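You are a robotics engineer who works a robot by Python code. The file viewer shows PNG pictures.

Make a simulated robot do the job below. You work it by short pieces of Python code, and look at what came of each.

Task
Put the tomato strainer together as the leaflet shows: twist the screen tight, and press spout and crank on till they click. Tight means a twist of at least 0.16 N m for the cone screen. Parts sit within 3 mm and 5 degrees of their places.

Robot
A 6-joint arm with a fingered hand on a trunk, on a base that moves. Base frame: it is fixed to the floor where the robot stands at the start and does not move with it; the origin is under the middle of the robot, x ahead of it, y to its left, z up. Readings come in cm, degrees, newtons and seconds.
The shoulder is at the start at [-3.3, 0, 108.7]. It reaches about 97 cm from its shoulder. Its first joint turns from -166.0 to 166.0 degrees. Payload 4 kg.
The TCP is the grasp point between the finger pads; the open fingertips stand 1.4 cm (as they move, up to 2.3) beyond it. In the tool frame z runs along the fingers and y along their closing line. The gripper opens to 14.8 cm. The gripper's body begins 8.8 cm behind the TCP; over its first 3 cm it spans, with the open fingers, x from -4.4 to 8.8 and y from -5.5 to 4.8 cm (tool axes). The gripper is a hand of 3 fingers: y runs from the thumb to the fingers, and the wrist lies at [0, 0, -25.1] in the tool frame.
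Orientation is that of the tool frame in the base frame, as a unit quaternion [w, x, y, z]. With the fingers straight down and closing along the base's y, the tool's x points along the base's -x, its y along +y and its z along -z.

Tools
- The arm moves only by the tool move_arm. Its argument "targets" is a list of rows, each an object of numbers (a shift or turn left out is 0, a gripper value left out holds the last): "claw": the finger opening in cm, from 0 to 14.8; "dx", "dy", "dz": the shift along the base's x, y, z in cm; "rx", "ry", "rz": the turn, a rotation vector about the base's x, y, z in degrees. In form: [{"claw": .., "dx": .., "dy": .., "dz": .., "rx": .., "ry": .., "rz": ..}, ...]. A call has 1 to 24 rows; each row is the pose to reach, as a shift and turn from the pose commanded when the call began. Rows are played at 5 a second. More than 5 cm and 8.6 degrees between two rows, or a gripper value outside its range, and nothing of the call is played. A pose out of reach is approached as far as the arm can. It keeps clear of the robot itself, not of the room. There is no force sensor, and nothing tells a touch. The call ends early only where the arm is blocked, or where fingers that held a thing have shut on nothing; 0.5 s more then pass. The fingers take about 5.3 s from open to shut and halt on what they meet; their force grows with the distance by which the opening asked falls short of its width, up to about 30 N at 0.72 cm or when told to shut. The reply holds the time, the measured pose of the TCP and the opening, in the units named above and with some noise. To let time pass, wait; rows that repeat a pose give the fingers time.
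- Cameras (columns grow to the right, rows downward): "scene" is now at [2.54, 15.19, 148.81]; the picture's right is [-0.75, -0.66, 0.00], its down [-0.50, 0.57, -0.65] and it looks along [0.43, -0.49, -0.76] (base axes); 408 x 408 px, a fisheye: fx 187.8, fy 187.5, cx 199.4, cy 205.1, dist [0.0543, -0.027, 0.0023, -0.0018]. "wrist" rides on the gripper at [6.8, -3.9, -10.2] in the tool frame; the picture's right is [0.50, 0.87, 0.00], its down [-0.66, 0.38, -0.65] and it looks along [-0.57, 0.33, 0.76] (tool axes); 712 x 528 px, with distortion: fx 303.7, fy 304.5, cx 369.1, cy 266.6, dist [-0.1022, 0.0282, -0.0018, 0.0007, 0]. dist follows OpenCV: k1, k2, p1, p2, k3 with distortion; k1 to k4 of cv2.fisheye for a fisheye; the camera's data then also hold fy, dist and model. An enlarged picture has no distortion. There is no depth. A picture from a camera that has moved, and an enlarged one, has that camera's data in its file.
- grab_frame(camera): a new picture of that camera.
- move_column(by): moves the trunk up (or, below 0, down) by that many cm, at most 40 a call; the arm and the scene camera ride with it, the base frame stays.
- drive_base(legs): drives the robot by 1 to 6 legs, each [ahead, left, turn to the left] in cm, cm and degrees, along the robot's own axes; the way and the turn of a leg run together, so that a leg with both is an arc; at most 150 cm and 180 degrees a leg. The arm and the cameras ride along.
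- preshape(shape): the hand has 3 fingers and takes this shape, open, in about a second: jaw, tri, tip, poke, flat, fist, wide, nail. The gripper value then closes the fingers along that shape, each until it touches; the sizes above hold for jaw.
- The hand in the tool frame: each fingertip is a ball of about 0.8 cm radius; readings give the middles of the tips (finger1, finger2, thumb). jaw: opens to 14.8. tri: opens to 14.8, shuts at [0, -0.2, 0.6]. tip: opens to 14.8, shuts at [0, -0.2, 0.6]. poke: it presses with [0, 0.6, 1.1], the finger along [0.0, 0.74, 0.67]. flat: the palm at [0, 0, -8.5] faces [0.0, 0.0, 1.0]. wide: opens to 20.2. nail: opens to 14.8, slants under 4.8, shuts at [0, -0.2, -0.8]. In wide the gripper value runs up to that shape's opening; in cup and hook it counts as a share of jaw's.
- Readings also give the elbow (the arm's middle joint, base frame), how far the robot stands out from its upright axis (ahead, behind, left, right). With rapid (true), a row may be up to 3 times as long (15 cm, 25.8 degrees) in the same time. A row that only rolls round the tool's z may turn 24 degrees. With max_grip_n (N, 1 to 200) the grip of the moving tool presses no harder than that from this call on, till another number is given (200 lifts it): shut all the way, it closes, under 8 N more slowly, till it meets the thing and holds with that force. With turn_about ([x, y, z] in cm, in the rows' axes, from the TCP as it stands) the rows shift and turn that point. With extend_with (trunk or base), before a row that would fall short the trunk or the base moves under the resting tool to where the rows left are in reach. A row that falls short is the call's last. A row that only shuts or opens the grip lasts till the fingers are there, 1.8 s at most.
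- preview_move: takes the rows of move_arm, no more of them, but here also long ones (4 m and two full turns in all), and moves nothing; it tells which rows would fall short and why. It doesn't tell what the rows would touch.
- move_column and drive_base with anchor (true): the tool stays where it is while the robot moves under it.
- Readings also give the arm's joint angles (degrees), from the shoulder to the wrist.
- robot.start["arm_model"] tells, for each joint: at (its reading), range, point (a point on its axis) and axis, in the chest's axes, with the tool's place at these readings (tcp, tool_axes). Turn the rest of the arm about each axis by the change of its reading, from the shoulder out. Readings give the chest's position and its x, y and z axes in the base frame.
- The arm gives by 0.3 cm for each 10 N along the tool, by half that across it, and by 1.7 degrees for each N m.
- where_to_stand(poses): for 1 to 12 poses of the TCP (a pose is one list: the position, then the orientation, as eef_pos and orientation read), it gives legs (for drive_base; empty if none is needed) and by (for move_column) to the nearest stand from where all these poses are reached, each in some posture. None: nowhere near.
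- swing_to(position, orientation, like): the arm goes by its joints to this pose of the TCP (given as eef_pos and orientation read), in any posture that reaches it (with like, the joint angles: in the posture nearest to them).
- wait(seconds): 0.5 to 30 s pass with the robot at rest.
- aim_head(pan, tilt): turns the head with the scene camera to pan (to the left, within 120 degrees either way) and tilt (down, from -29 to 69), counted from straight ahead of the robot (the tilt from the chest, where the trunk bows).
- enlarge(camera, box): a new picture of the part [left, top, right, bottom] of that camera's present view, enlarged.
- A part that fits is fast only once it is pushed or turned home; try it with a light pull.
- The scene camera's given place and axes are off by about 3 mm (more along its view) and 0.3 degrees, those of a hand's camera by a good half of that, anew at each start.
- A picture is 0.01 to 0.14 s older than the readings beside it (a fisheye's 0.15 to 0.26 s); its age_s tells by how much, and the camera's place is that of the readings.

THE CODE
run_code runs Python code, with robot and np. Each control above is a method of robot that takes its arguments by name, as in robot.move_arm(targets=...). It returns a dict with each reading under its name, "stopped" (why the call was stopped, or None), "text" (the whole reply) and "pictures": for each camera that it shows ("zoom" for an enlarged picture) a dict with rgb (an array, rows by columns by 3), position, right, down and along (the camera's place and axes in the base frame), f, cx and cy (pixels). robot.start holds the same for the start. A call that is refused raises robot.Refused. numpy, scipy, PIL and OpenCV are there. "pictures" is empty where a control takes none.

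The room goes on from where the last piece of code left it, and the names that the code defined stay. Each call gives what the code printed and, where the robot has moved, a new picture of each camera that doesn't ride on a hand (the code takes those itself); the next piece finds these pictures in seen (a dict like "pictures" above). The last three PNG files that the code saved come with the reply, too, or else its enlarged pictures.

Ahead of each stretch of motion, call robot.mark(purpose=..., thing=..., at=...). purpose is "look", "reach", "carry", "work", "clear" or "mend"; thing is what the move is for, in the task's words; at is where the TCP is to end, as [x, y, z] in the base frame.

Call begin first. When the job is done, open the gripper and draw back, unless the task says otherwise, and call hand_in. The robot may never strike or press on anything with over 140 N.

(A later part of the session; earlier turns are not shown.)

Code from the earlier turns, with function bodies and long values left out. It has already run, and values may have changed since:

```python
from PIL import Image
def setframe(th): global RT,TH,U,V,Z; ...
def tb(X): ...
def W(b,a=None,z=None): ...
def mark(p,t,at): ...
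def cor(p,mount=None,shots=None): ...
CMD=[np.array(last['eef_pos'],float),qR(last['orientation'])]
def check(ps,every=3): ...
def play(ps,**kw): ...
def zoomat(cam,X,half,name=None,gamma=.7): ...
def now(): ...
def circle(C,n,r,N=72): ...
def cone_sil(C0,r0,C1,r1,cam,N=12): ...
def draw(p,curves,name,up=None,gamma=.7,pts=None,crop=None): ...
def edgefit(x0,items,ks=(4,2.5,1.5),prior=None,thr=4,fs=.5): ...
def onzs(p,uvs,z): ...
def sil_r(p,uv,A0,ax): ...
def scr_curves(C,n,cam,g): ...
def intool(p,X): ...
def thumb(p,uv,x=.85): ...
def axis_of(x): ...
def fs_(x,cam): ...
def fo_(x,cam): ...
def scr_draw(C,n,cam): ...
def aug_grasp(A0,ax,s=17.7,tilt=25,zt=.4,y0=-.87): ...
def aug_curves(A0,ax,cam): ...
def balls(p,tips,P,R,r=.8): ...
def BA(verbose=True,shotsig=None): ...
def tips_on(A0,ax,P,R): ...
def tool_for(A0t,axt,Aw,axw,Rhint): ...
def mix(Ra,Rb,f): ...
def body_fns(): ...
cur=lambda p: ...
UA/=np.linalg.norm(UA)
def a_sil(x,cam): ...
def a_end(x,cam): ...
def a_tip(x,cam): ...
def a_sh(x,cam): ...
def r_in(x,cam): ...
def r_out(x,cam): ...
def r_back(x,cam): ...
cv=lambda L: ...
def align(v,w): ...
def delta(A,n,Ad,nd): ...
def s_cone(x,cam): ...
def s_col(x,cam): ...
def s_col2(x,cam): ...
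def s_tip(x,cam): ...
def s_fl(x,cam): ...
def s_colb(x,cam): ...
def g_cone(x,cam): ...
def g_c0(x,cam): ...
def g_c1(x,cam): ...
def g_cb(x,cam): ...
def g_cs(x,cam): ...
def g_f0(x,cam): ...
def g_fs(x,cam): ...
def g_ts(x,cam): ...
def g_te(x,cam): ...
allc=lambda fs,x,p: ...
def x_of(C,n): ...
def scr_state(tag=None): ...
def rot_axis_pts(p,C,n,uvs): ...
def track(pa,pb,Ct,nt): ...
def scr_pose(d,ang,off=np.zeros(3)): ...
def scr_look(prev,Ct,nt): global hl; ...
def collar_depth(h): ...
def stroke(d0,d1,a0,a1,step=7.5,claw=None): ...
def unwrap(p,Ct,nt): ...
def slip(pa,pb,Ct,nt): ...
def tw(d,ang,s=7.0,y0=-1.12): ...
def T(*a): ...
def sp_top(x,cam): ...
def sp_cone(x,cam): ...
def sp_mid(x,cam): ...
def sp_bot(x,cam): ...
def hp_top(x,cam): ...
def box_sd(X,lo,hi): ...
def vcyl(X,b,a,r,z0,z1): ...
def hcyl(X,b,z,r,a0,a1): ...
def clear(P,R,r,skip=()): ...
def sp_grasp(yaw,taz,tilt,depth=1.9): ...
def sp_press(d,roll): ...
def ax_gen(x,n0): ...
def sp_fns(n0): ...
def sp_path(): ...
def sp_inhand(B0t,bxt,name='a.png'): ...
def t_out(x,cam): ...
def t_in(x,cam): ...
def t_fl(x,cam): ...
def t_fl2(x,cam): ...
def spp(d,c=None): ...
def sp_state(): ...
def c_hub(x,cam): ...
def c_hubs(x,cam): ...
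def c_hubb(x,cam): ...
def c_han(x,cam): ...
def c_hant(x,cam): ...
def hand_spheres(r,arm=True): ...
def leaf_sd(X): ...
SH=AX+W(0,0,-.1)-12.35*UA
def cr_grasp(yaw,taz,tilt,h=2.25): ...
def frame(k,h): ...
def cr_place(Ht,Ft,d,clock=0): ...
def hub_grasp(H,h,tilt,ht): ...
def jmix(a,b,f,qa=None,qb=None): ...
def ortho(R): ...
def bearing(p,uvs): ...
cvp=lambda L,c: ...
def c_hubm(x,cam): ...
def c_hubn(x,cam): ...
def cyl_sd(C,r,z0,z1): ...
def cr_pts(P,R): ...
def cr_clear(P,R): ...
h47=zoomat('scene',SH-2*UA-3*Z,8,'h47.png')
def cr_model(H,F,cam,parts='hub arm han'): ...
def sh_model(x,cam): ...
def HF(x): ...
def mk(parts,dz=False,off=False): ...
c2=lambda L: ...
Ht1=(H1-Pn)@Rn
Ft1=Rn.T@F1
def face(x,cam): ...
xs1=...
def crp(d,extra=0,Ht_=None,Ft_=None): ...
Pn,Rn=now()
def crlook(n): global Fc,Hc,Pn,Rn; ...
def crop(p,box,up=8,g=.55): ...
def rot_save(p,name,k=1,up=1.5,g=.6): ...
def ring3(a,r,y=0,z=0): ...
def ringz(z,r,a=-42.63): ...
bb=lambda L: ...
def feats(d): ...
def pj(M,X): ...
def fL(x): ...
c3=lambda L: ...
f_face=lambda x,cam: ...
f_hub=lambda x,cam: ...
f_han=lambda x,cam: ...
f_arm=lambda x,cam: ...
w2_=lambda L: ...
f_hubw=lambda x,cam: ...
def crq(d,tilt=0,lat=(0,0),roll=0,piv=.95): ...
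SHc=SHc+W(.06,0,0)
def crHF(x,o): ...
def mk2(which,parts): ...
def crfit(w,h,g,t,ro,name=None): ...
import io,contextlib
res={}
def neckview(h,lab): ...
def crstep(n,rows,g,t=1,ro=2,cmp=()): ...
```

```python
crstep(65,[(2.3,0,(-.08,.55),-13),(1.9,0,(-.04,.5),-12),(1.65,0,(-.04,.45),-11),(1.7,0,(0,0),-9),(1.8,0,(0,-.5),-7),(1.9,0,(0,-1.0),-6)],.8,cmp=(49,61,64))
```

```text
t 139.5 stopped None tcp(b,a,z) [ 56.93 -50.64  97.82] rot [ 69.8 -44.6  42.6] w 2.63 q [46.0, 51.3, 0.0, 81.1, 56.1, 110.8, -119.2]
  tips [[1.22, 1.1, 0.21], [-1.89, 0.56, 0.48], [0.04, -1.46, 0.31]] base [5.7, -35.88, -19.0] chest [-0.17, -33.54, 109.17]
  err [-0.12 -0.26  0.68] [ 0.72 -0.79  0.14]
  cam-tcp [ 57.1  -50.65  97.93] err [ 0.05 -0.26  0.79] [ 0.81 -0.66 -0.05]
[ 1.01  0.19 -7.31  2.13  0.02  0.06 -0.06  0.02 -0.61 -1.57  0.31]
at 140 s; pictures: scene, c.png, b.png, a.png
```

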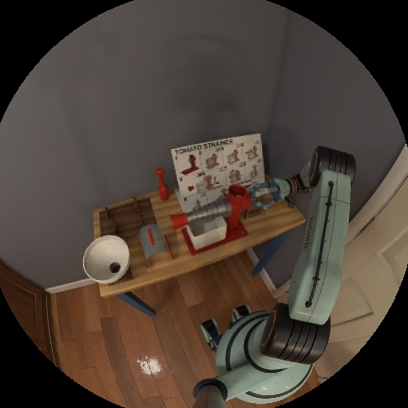

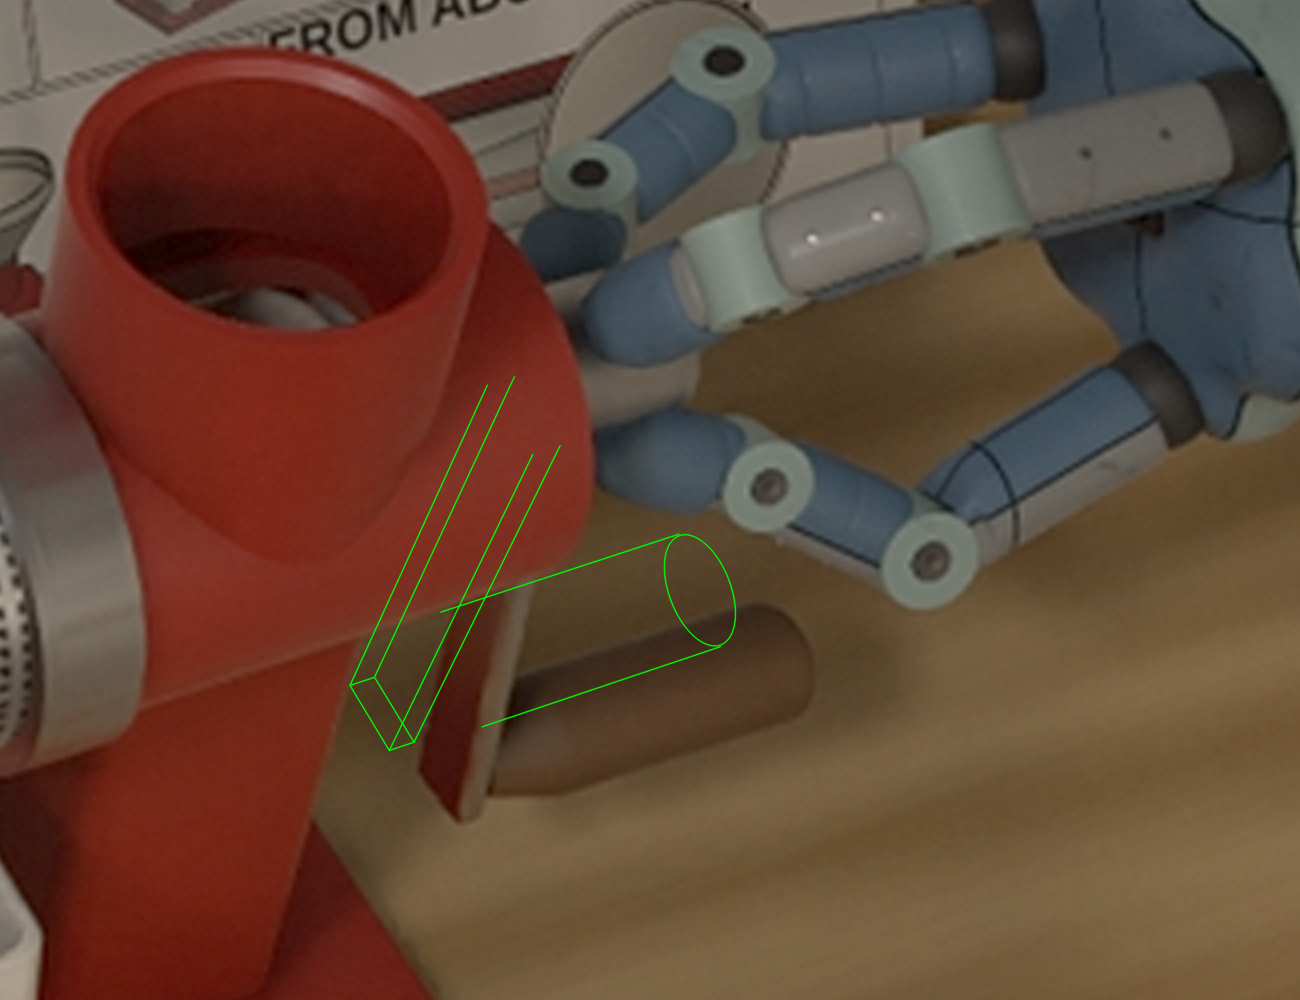

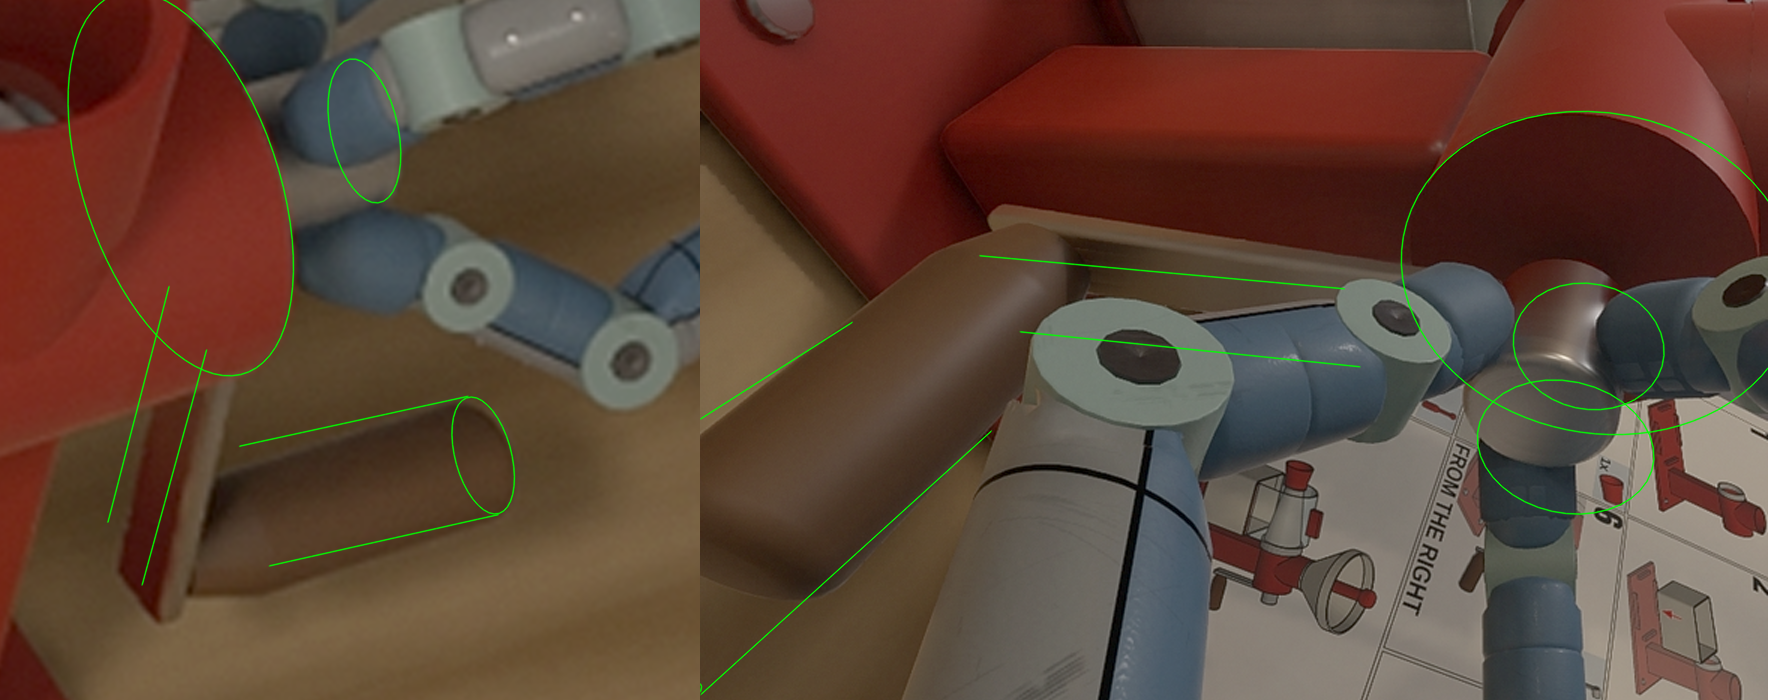

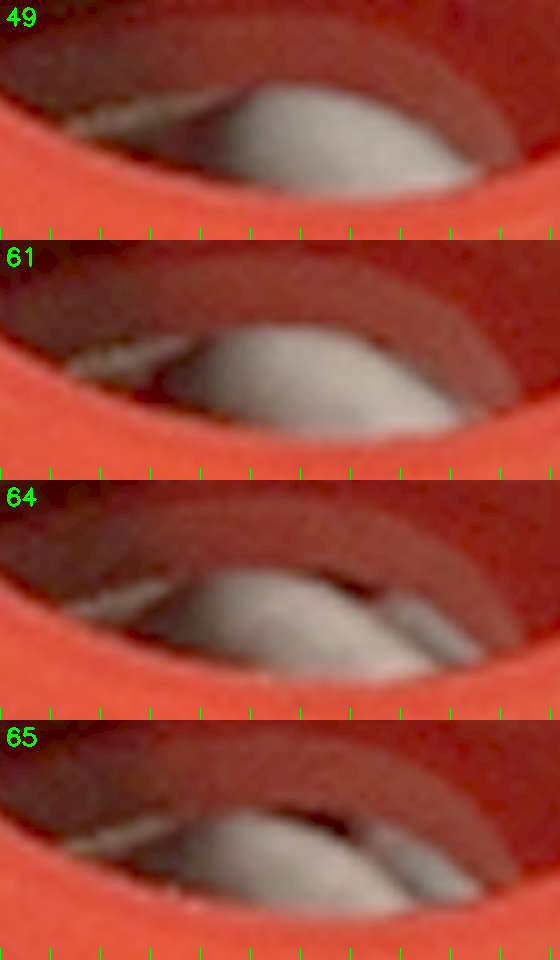

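```python
mark('mend','auger',crq(1.5,12,(0,.1),-10)[0])
crstep(66,[(1.9,0,(0,-.4),-7),(1.95,0,(-.03,.1),-9),(2.3,0,(-.03,.12),-10),(2.35,6,(-.03,.12),-10),(2.3,13,(-.03,.12),-10),(2.0,13,(-.03,.12),-10),(1.7,13,(-.03,.12),-10),(1.45,13,(-.03,.12),-10)],1.05,7,2,cmp=(49,54,65))
```

```text
t 141.4 stopped None tcp(b,a,z) [ 56.92 -50.46  98.51] rot [ 56.7 -42.2  46.9] w 2.63 q [46.4, 42.6, 0.0, 87.6, 52.7, 100.3, -123.0]
  tips [[0.96, 0.93, 0.09], [-2.03, 0.4, 0.43], [0.0, -1.86, 0.4]] base [5.7, -35.88, -19.0] chest [0.0, -33.43, 109.21]
  err [-0.06  0.35  0.03] [0.92 0.05 0.41]
  cam-tcp [ 57.06 -50.52  98.7 ] err [0.08 0.29 0.22] [ 0.86 -0.01  0.31]
[ 0.83  7.24 -0.85  3.05  0.08  0.07 -0.01  0.02  0.05 -0.18 -0.03]
at 141 s; pictures: scene, c.png, b.png, a.png
```

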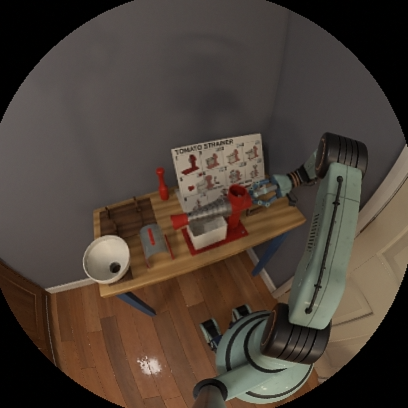

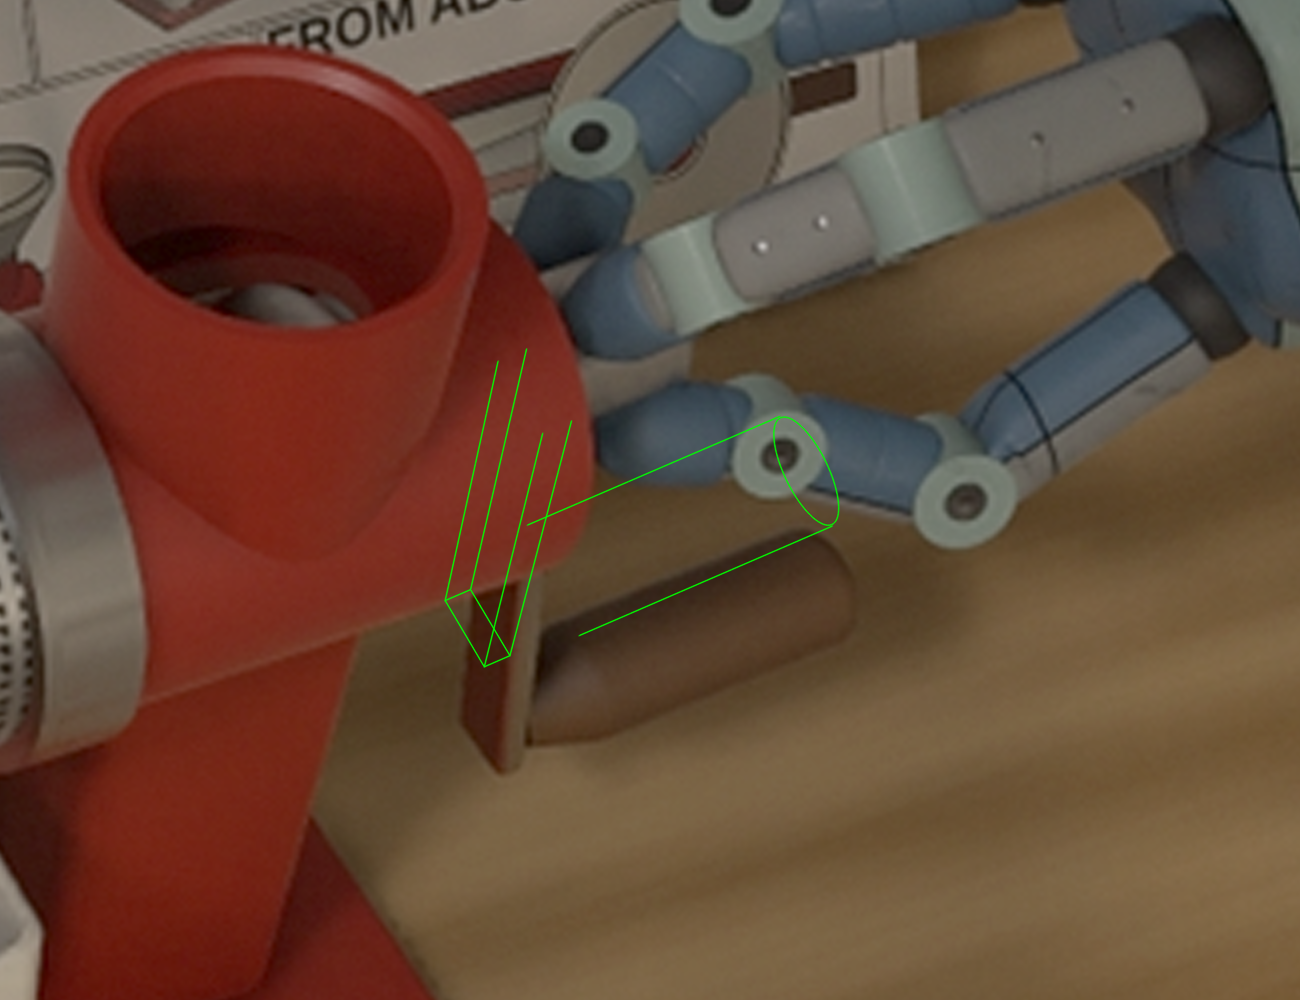

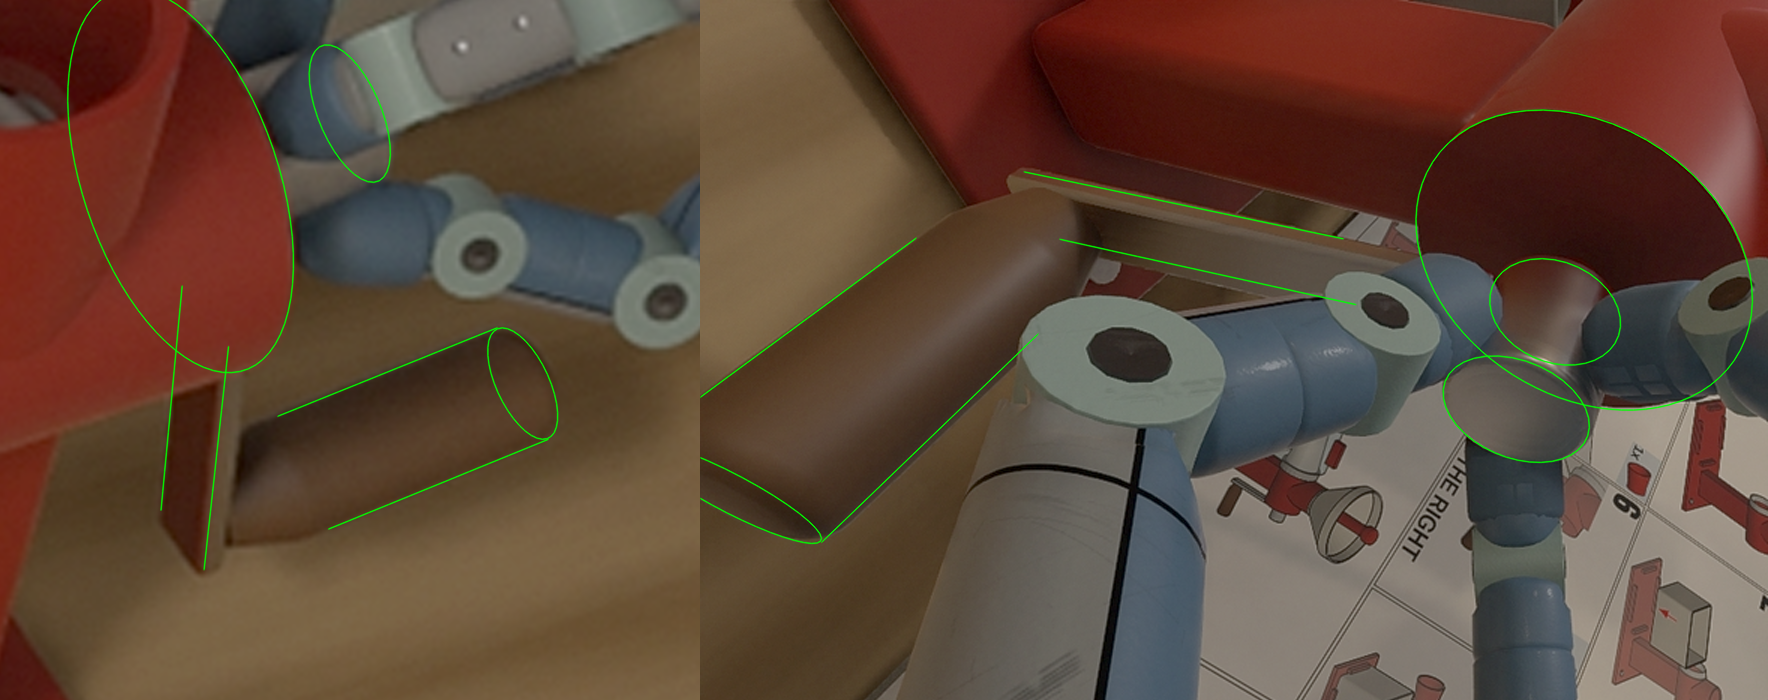

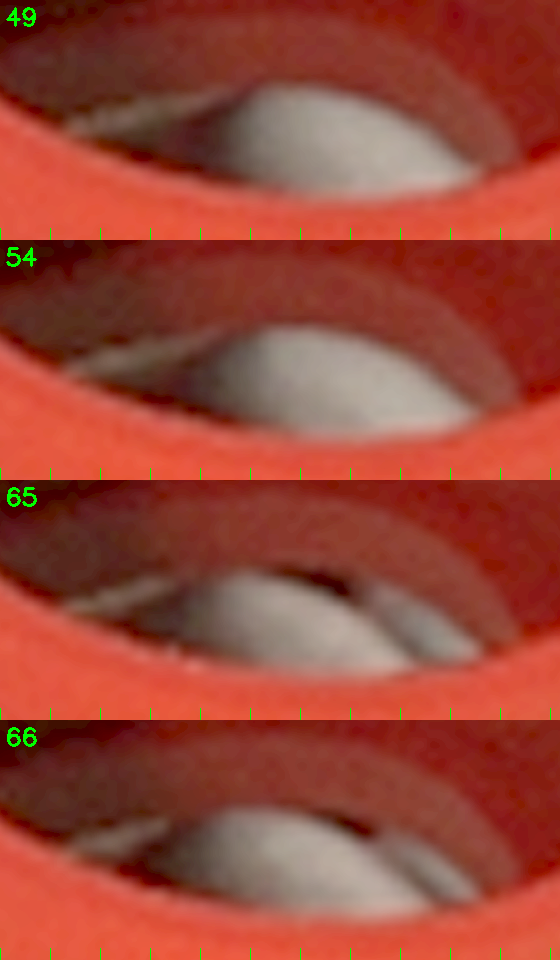

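```python
mark('mend','crank',crq(-1.2,20,(0,.5),-12,.2)[0])
crstep(67,[(1.7,9,(-.03,.2),-11),(1.8,3,(-.03,.28),-12),(1.6,0,(-.03,.3),-12),(1.2,1,(-.03,.3),-12),(.8,2,(-.03,.32),-12)],1.85,2,1,cmp=(49,66))
print(tb(Pn-25.1*Rn[:,2]))
```

```text
t 142.8 stopped None tcp(b,a,z) [ 56.94 -51.31  98.48] rot [ 65.7 -47.9  46.7] w 2.61 q [47.0, 49.9, 0.0, 81.2, 56.0, 109.8, -124.2]
  tips [[1.26, 0.79, 0.17], [-1.85, 0.66, 0.55], [0.01, -1.72, 0.42]] base [5.7, -35.88, -19.0] chest [0.01, -33.47, 109.21]
  err [-0.06  0.17 -0.01] [ 0.08 -0.2   0.25]
  cam-tcp [ 57.   -51.54  98.62] err [-0.01 -0.06  0.12] [ 0.13 -0.25  0.18]
[ 1.68  2.9   1.71  3.35  0.15  0.16 -0.18  0.12 -0.04 -0.12 -0.09]
[ 53.5   -75.902 103.564]
at 143 s; pictures: scene, c.png, b.png, a.png
```

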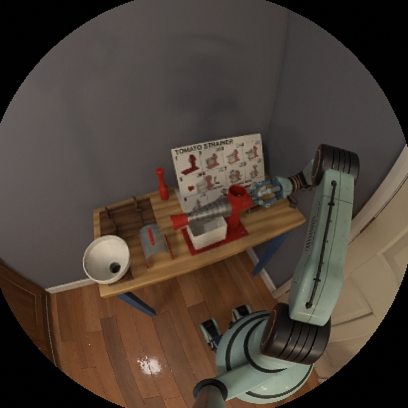

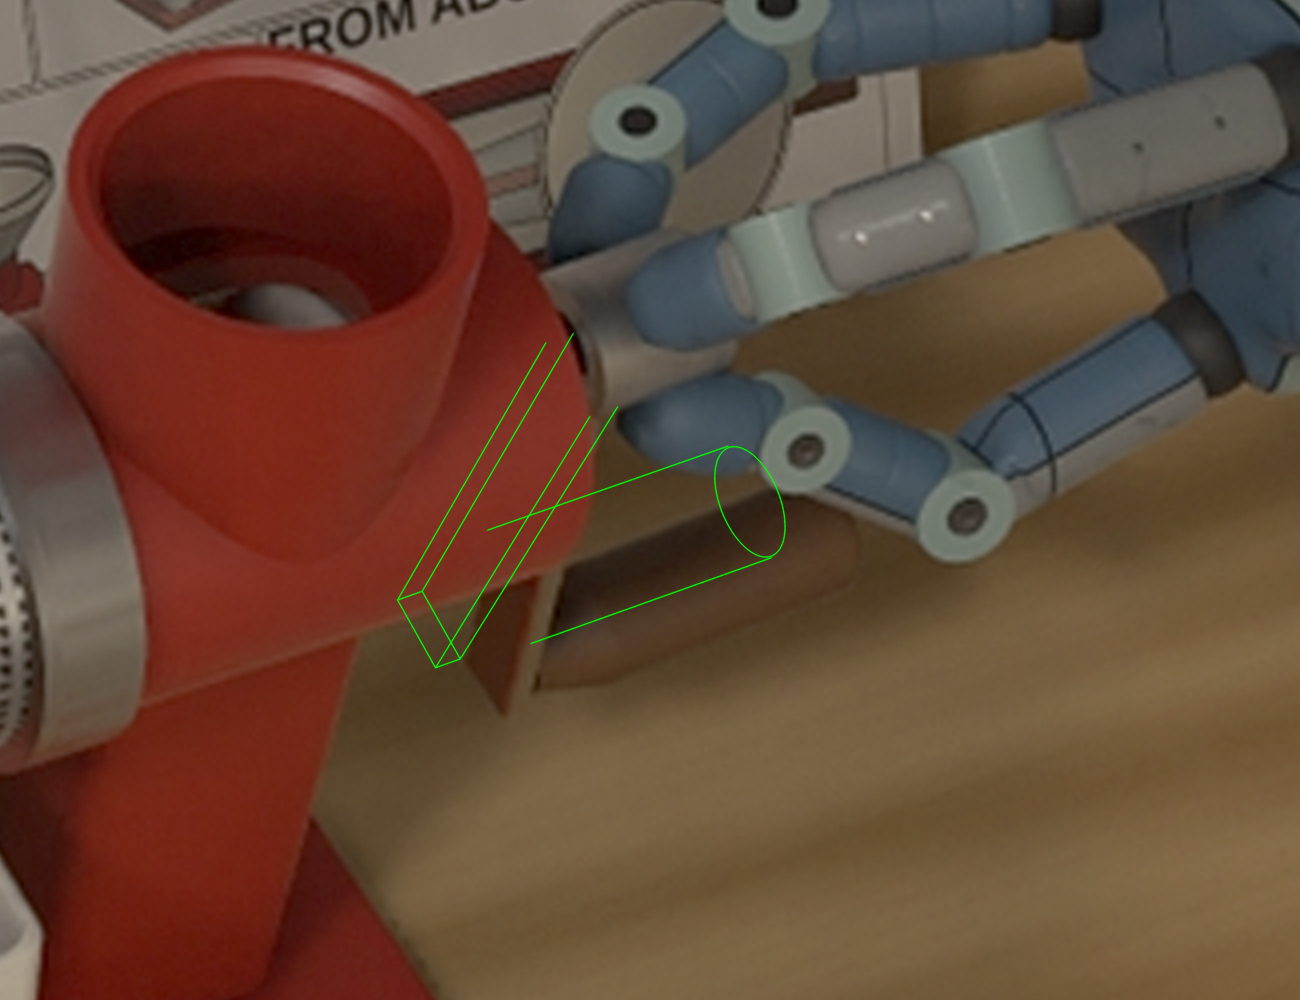

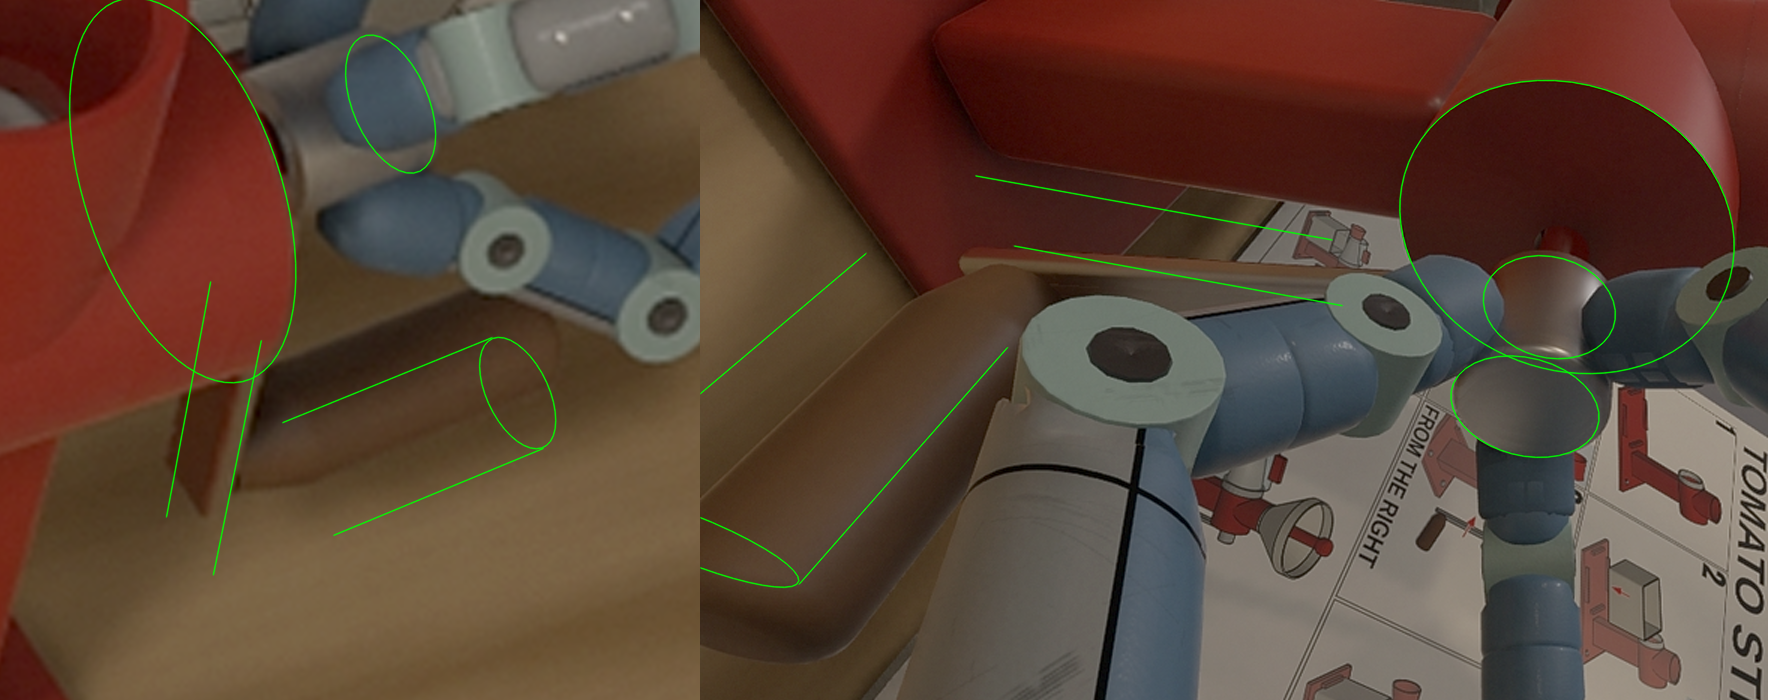

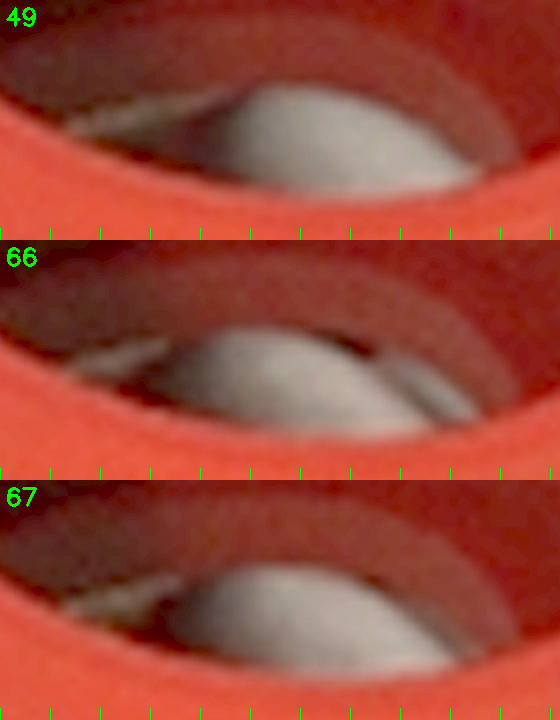

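```python
ps=[(*crq(d,t,(-.03,.25),a,.3),None) for d,t,a in ((.45,4,-10),(0,7,-8),(-.45,11,-7),(-.9,15,-6),(-1.3,18,-6))]
for p in ps: print(tb(p[0]-25.1*p[1][:,2]).round(1))
r=play(ps);Pn,Rn=now();Hc=Pn+Rn@Ht1;Fc=Rn@Ft1
w68=zoomat('wrist',SH-.5*UA,5,'a.png',.5);w68b=zoomat('wrist',Hc+Fc@[-5,0,2.5],8.8,'b.png');h68=zoomat('scene',SH-2*UA-3*Z,8)
Image.fromarray(np.hstack([crop(p,(150,140,300,270),6) for p in (h47,h68)])).save('c.png')
```

```text
[ 53.5 -76.  104.5]
[ 53.5 -76.  105.9]
[ 53.4 -75.9 107.7]
[ 53.4 -75.6 109.5]
[ 53.3 -75.3 110.7]
t 144.4 stopped None tcp(b,a,z) [ 57.04 -53.4   98.74] rot [ 52.3 -36.3  45.5] w 2.62 q [47.6, 42.1, 0.0, 83.1, 48.7, 98.7, -117.0]
  tips [[1.15, 0.91, 0.29], [-1.85, 0.66, 0.55], [0.01, -1.54, 0.37]] base [5.7, -35.88, -19.0] chest [0.06, -33.52, 109.08]
  err [ 0.09  0.1  -0.15] [-0.16  0.24  0.06]
  cam-tcp [ 57.21 -53.44  98.91] err [0.26 0.06 0.02] [-0.06  0.17 -0.11]
at 144 s; pictures: scene, a.png, b.png, c.png
```

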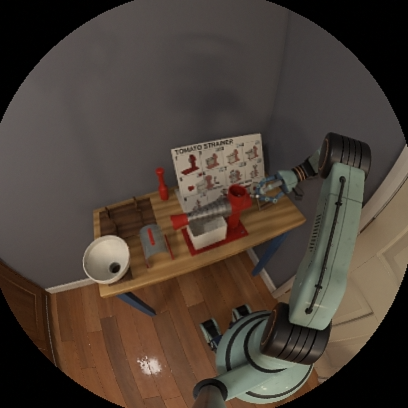

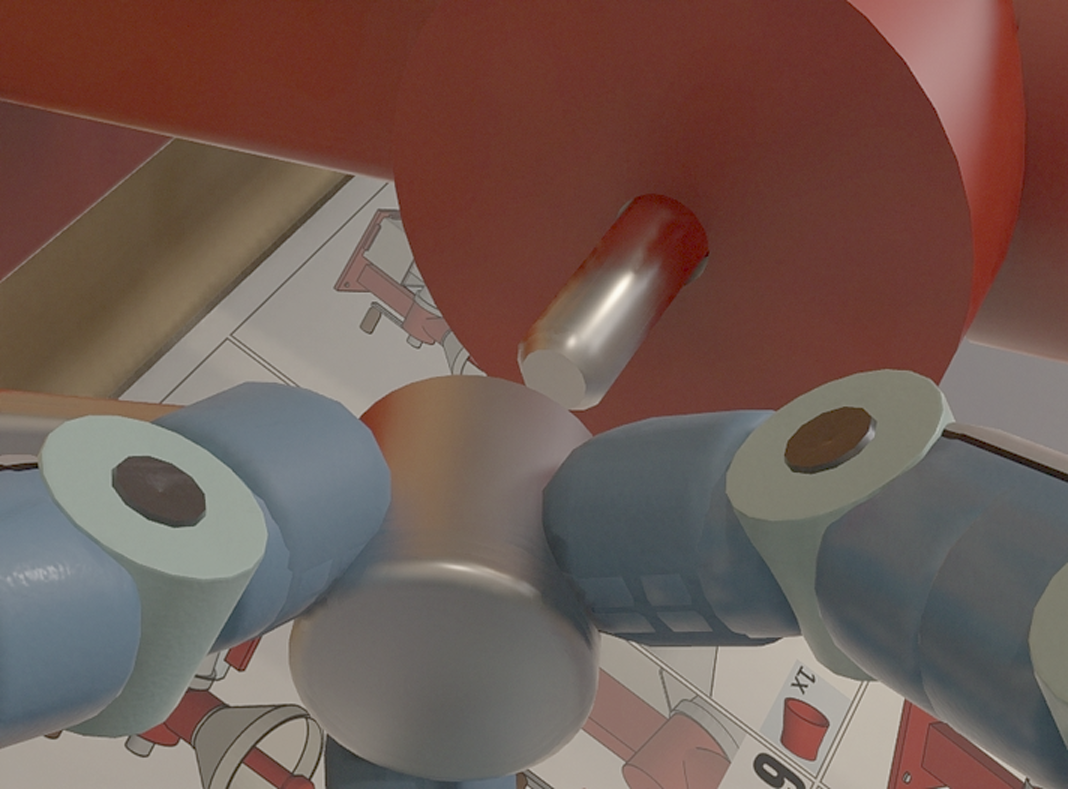

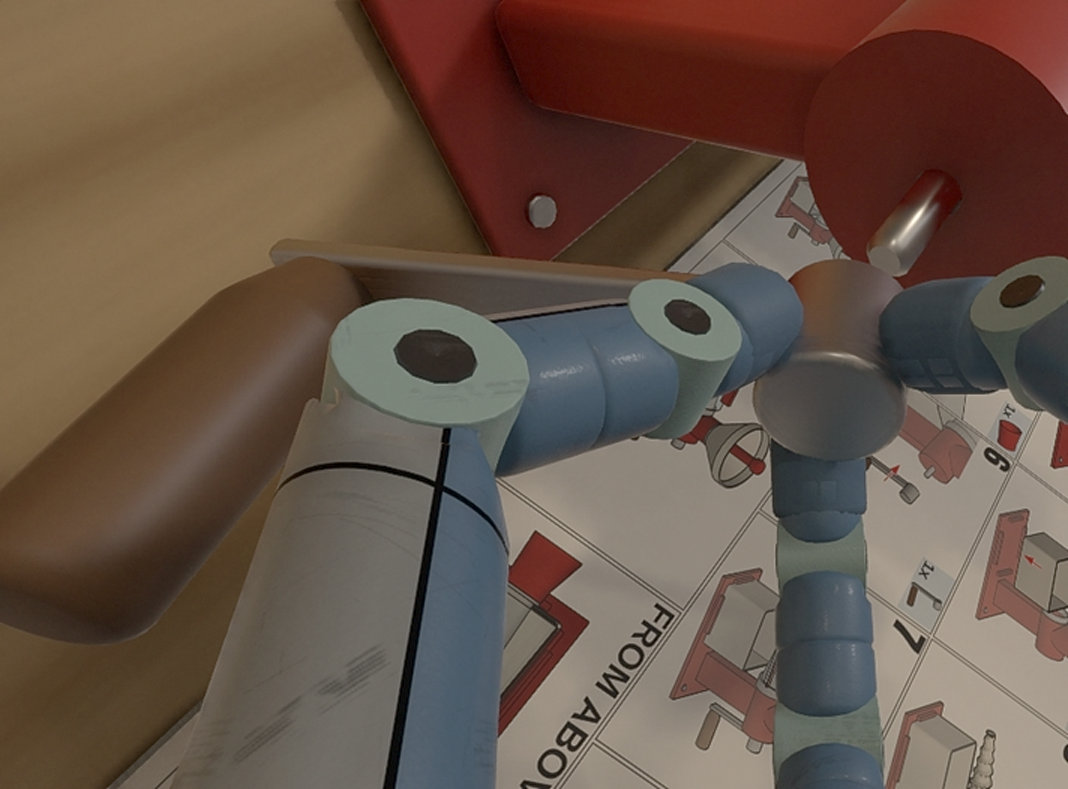

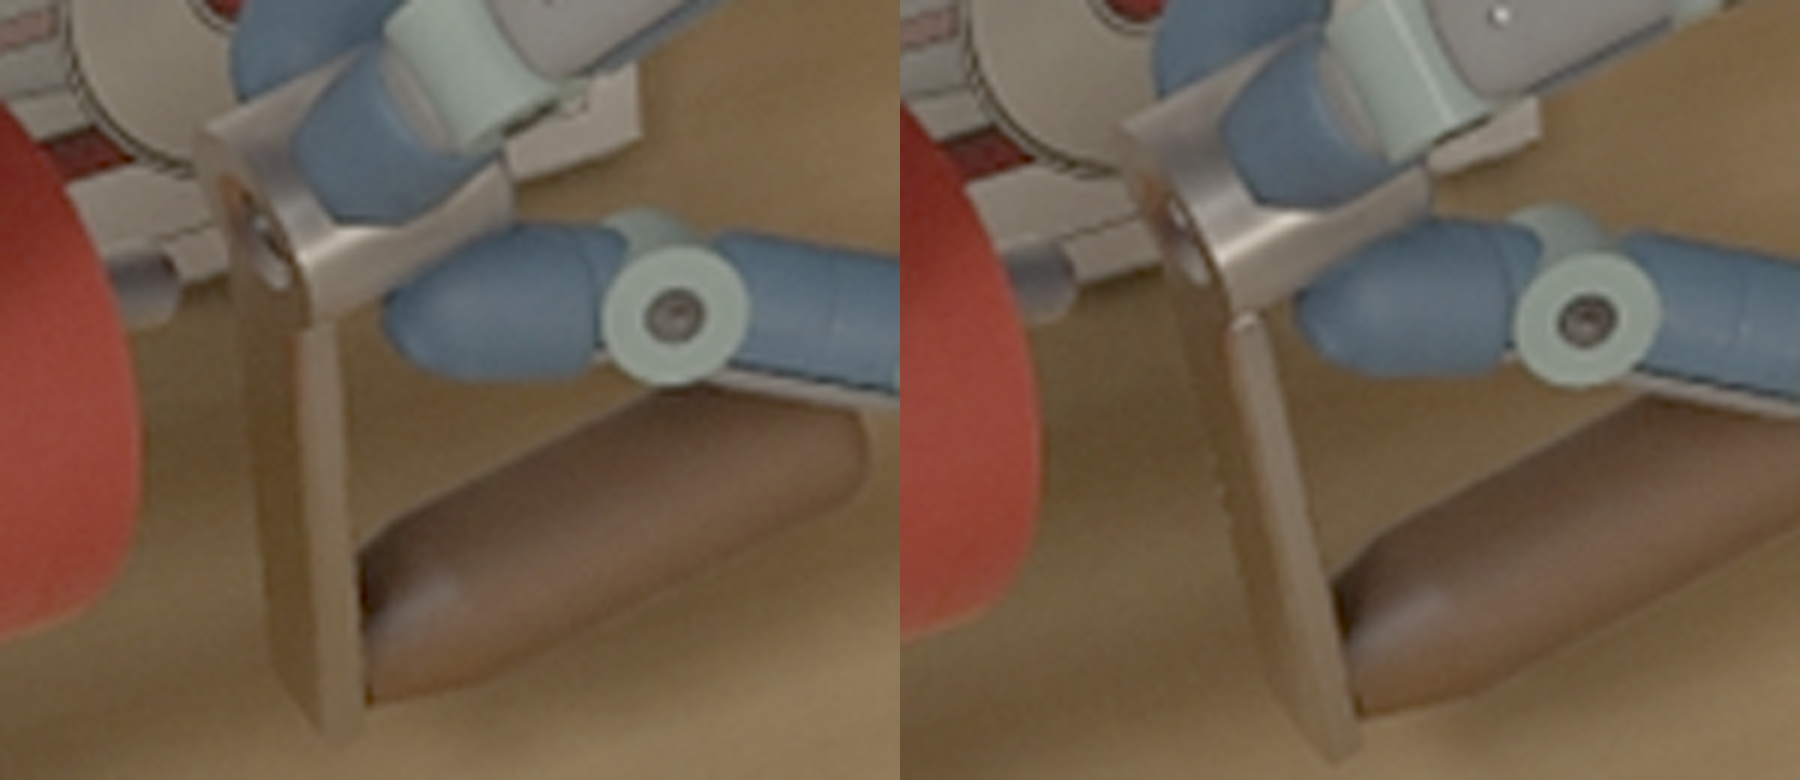

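```python
p_hub=[(362,420),(390,393),(430,378),(475,376),(530,387),(570,411),(590,433),(290,650),(297,690),(330,735),(385,768),(450,781),(510,772),(560,745),(590,705),(598,660)]
p_arm=[(290,240),(400,250),(520,260),(680,272)]
p_han=[(190,320),(100,400),(10,482),(30,633),(90,643),(140,632),(190,570),(260,485)]
c4=lambda L:[((u-900)/6*2.5+375,v/6*2.5+350) for u,v in L]
s_hub=c4([(1120,122),(1180,90),(1260,48),(1270,300),(1433,195)])
s_arm=c4([(1262,330),(1300,470),(1345,660),(1185,330),(1225,500),(1265,670),(1335,765)])
s_han=c4([(1420,520),(1620,415),(1520,675),(1780,545)])
items=[(w68,mk('hub'),p_hub),(w68b,mk('arm',1),p_arm),(w68b,mk('han',1),p_han),(h68,mk('hub',0,1),s_hub),(h68,mk('arm',1,1),s_arm),(h68,mk('han',1,1),s_han)]
x,E=edgefit(np.r_[0,-.1,-.1,-2,9,0,0.14,0,0.1,0],items,ks=(4,),prior=[1,1,1,20,20,20,.03,.05,.05,.05])
H2,F2=HF(x);Ht2=(H2-Pn)@Rn;Ft2=Rn.T@F2;print(tb(H2),Ht2,Ht1,Ft2,np.degrees(np.arccos(-Ft2[2,2])))
def sh_model(x,cam):
    S=W(x[0],x[1],x[2]);B=S+UA*(x[3]-x[1]);return cone_sil(S+.2*UA,.5,B,.5,cam,4)+[circle(S,UA,.3),circle(B,UA,.5)]
p_sh=[(535,325),(570,280),(610,229),(652,194),(685,206),(706,235),(670,302),(630,358),(524,365),(545,349),(572,361),(585,385),(568,402),(540,394)]
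p_face=[(432,0),(405,65),(393,140),(400,220),(432,310),(480,370),(850,0),(905,62),(956,160),(972,250),(962,340),(700,411)]
xs2,E=edgefit(xs1,[(w68,sh_model,p_sh),(w68,face,p_face[:-1])],ks=(4,),prior=[.2,.2,.2,.1,.2,.2]);print('protrusion',xs2[3]-xs2[1])
draw(w68,sh_model(xs2,cor(w68)['position'])+face(xs2,0)+mk('hub')(x,cor(w68)['position']),'a.png')
draw(w68b,mk('hub')(x,cor(w68b)['position'])+mk('arm han',1)(x,cor(w68b)['position']),'b.png')
print(tb(SHc),tb(CMD[0]+CMD[1]@Ht2)+xs2[:3]-tb(H2))
```

```text
fit [ 0.158 -0.141 -0.204 -3.333  9.593 -3.193  0.176 -0.115  0.055  0.026] [(16, 0.74), (4, 0.66), (8, 0.36), (5, 1.14), (7, 0.97), (4, 1.03)]
[ 57.428 -51.749  98.093] [0.102 0.041 1.884] [0.374 0.153 1.887] [[ 0.48   0.863 -0.16 ]
 [ 0.871 -0.49  -0.033]
 [-0.108 -0.124 -0.986]] 9.429867032121757
fit [ 57.272 -50.284  98.206 -47.654  57.353  98.174] [(14, 0.92), (11, 0.84)]
protrusion 2.6305593027469953
[ 57.039 -50.354  98.126] [ 57.015 -50.345  98.192]
at 144 s; pictures: a.png, b.png
```

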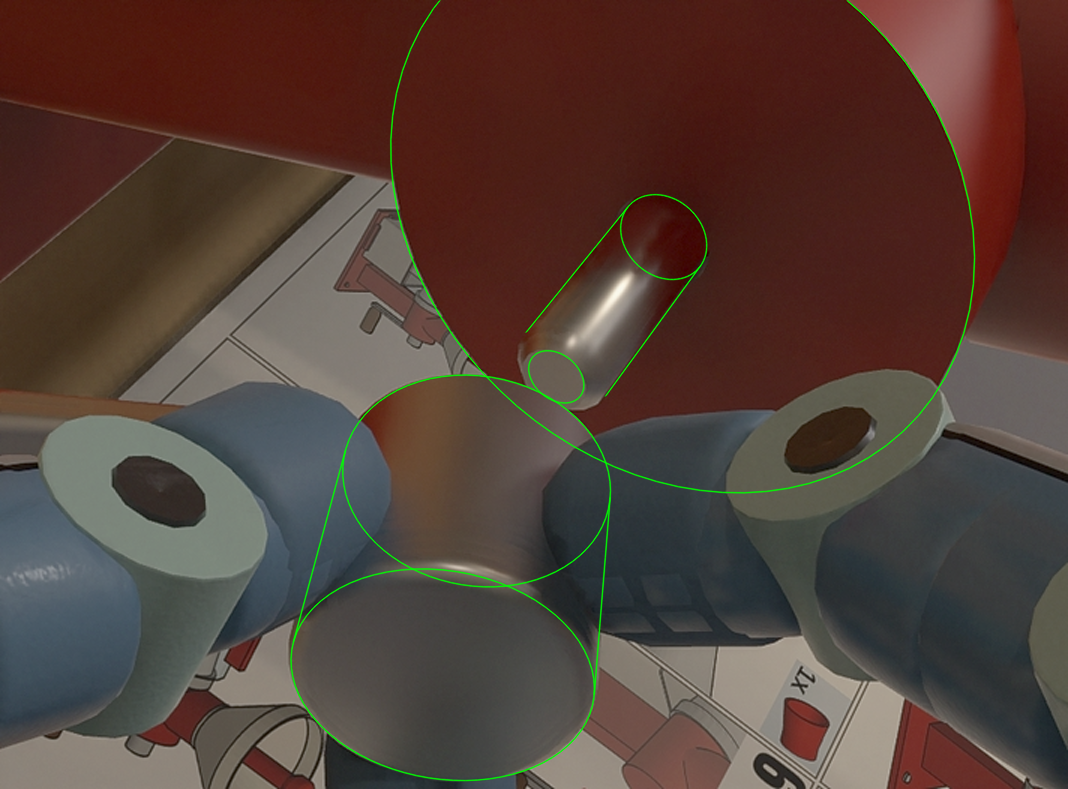

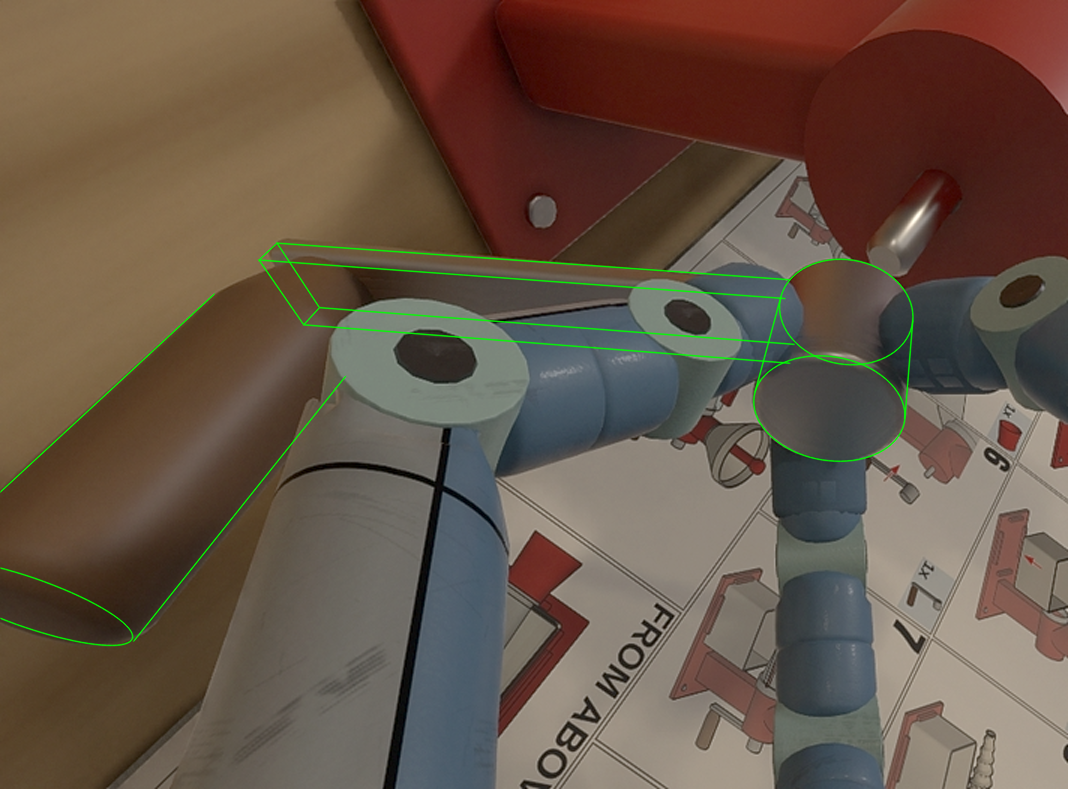

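```python
Ht1,Ft1=Ht2,Ft2;SHc=W(57.03,-50.35,98.17);x0=np.r_[np.zeros(6),x[6:]]
rows=[(-.9,16,0),(-.5,10,0),(-.1,6,0),(.3,3,0),(.8,1,0),(1.25,0,0),(1.58,0,0),(1.65,-1,-.45),(1.72,-2,-.9),(1.78,-2,-1.25)]
ps=[(*crq(d,t,(0,l),0,.3 if d<.5 else .95),None) for d,t,l in rows];check(ps,1)
```

```text
0 [ 56.9 -53.   98.7] [  48.   45.    0.   81.   51.  104. -122.] 0.0 True wrist [ 53.6 -76.1 108.1]
1 [ 56.9 -52.7  98.6] [  48.   48.    0.   80.   53.  108. -122.] 0.0 True wrist [ 53.6 -76.6 105.5]
2 [ 56.9 -52.3  98.5] [  48.   50.    0.   79.   55.  111. -122.] 0.0 True wrist [ 53.6 -76.6 103.7]
3 [ 56.9 -51.9  98.4] [  47.   52.    0.   79.   56.  112. -122.] 0.0 True wrist [ 53.6 -76.5 102.4]
4 [ 56.9 -51.4  98.3] [  47.   52.    0.   80.   57.  113. -122.] 0.0 True wrist [ 53.6 -76.1 101.4]
5 [ 56.9 -51.   98.3] [  47.   52.    0.   81.   58.  113. -122.] 0.0 True wrist [ 53.7 -75.7 101. ]
6 [ 56.9 -50.6  98.3] [  46.   52.    0.   81.   58.  113. -122.] 0.0 True wrist [ 53.7 -75.4 101. ]
7 [ 56.9 -50.6  97.8] [  46.   53.    0.   81.   58.  114. -123.] 0.0 True wrist [ 53.7 -75.4 100.1]
8 [ 56.9 -50.5  97.4] [  46.   54.    0.   81.   58.  114. -123.] 0.0 True wrist [ 53.7 -75.3  99.2]
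9 [ 56.9 -50.4  97. ] [  46.   54.    0.   81.   58.  114. -123.] 0.0 True wrist [ 53.7 -75.3  98.8]
at 144 s; pictures: none, as the robot has not moved
```

```python
mark('work','crank',crq(2.2)[0])
play(ps[:7]);w69,w69b,h69=crlook(69)
with contextlib.redirect_stdout(io.StringIO()): res[69]=crfit(w69b,h69,1.1,0,0,'b.png')
print(res[69].round(2));Image.fromarray(np.vstack([neckview(globals()[f'h{n}'],str(n)) for n in (49,68,69)])).save('a.png')
```

```text
t 146.1 stopped None tcp(b,a,z) [ 56.95 -50.52  98.18] rot [ 71.5 -48.7  43.6] w 2.61 q [46.2, 52.3, 0.0, 81.2, 57.8, 113.0, -122.3]
  tips [[1.12, 0.94, 0.27], [-1.85, 0.66, 0.55], [0.01, -1.54, 0.37]] base [5.7, -35.88, -19.0] chest [0.06, -33.51, 109.09]
  err [ 0.09  0.13 -0.11] [ 0.01 -0.03 -0.  ]
  cam-tcp [ 56.99 -50.65  98.32] err [0.12 0.   0.04] [-0.05 -0.03  0.09]
[ 1.06  0.88 -1.03  0.6   0.06  0.05 -0.02  0.04 -0.02  0.03 -0.09]
at 146 s; pictures: scene, c.png, b.png, a.png
```

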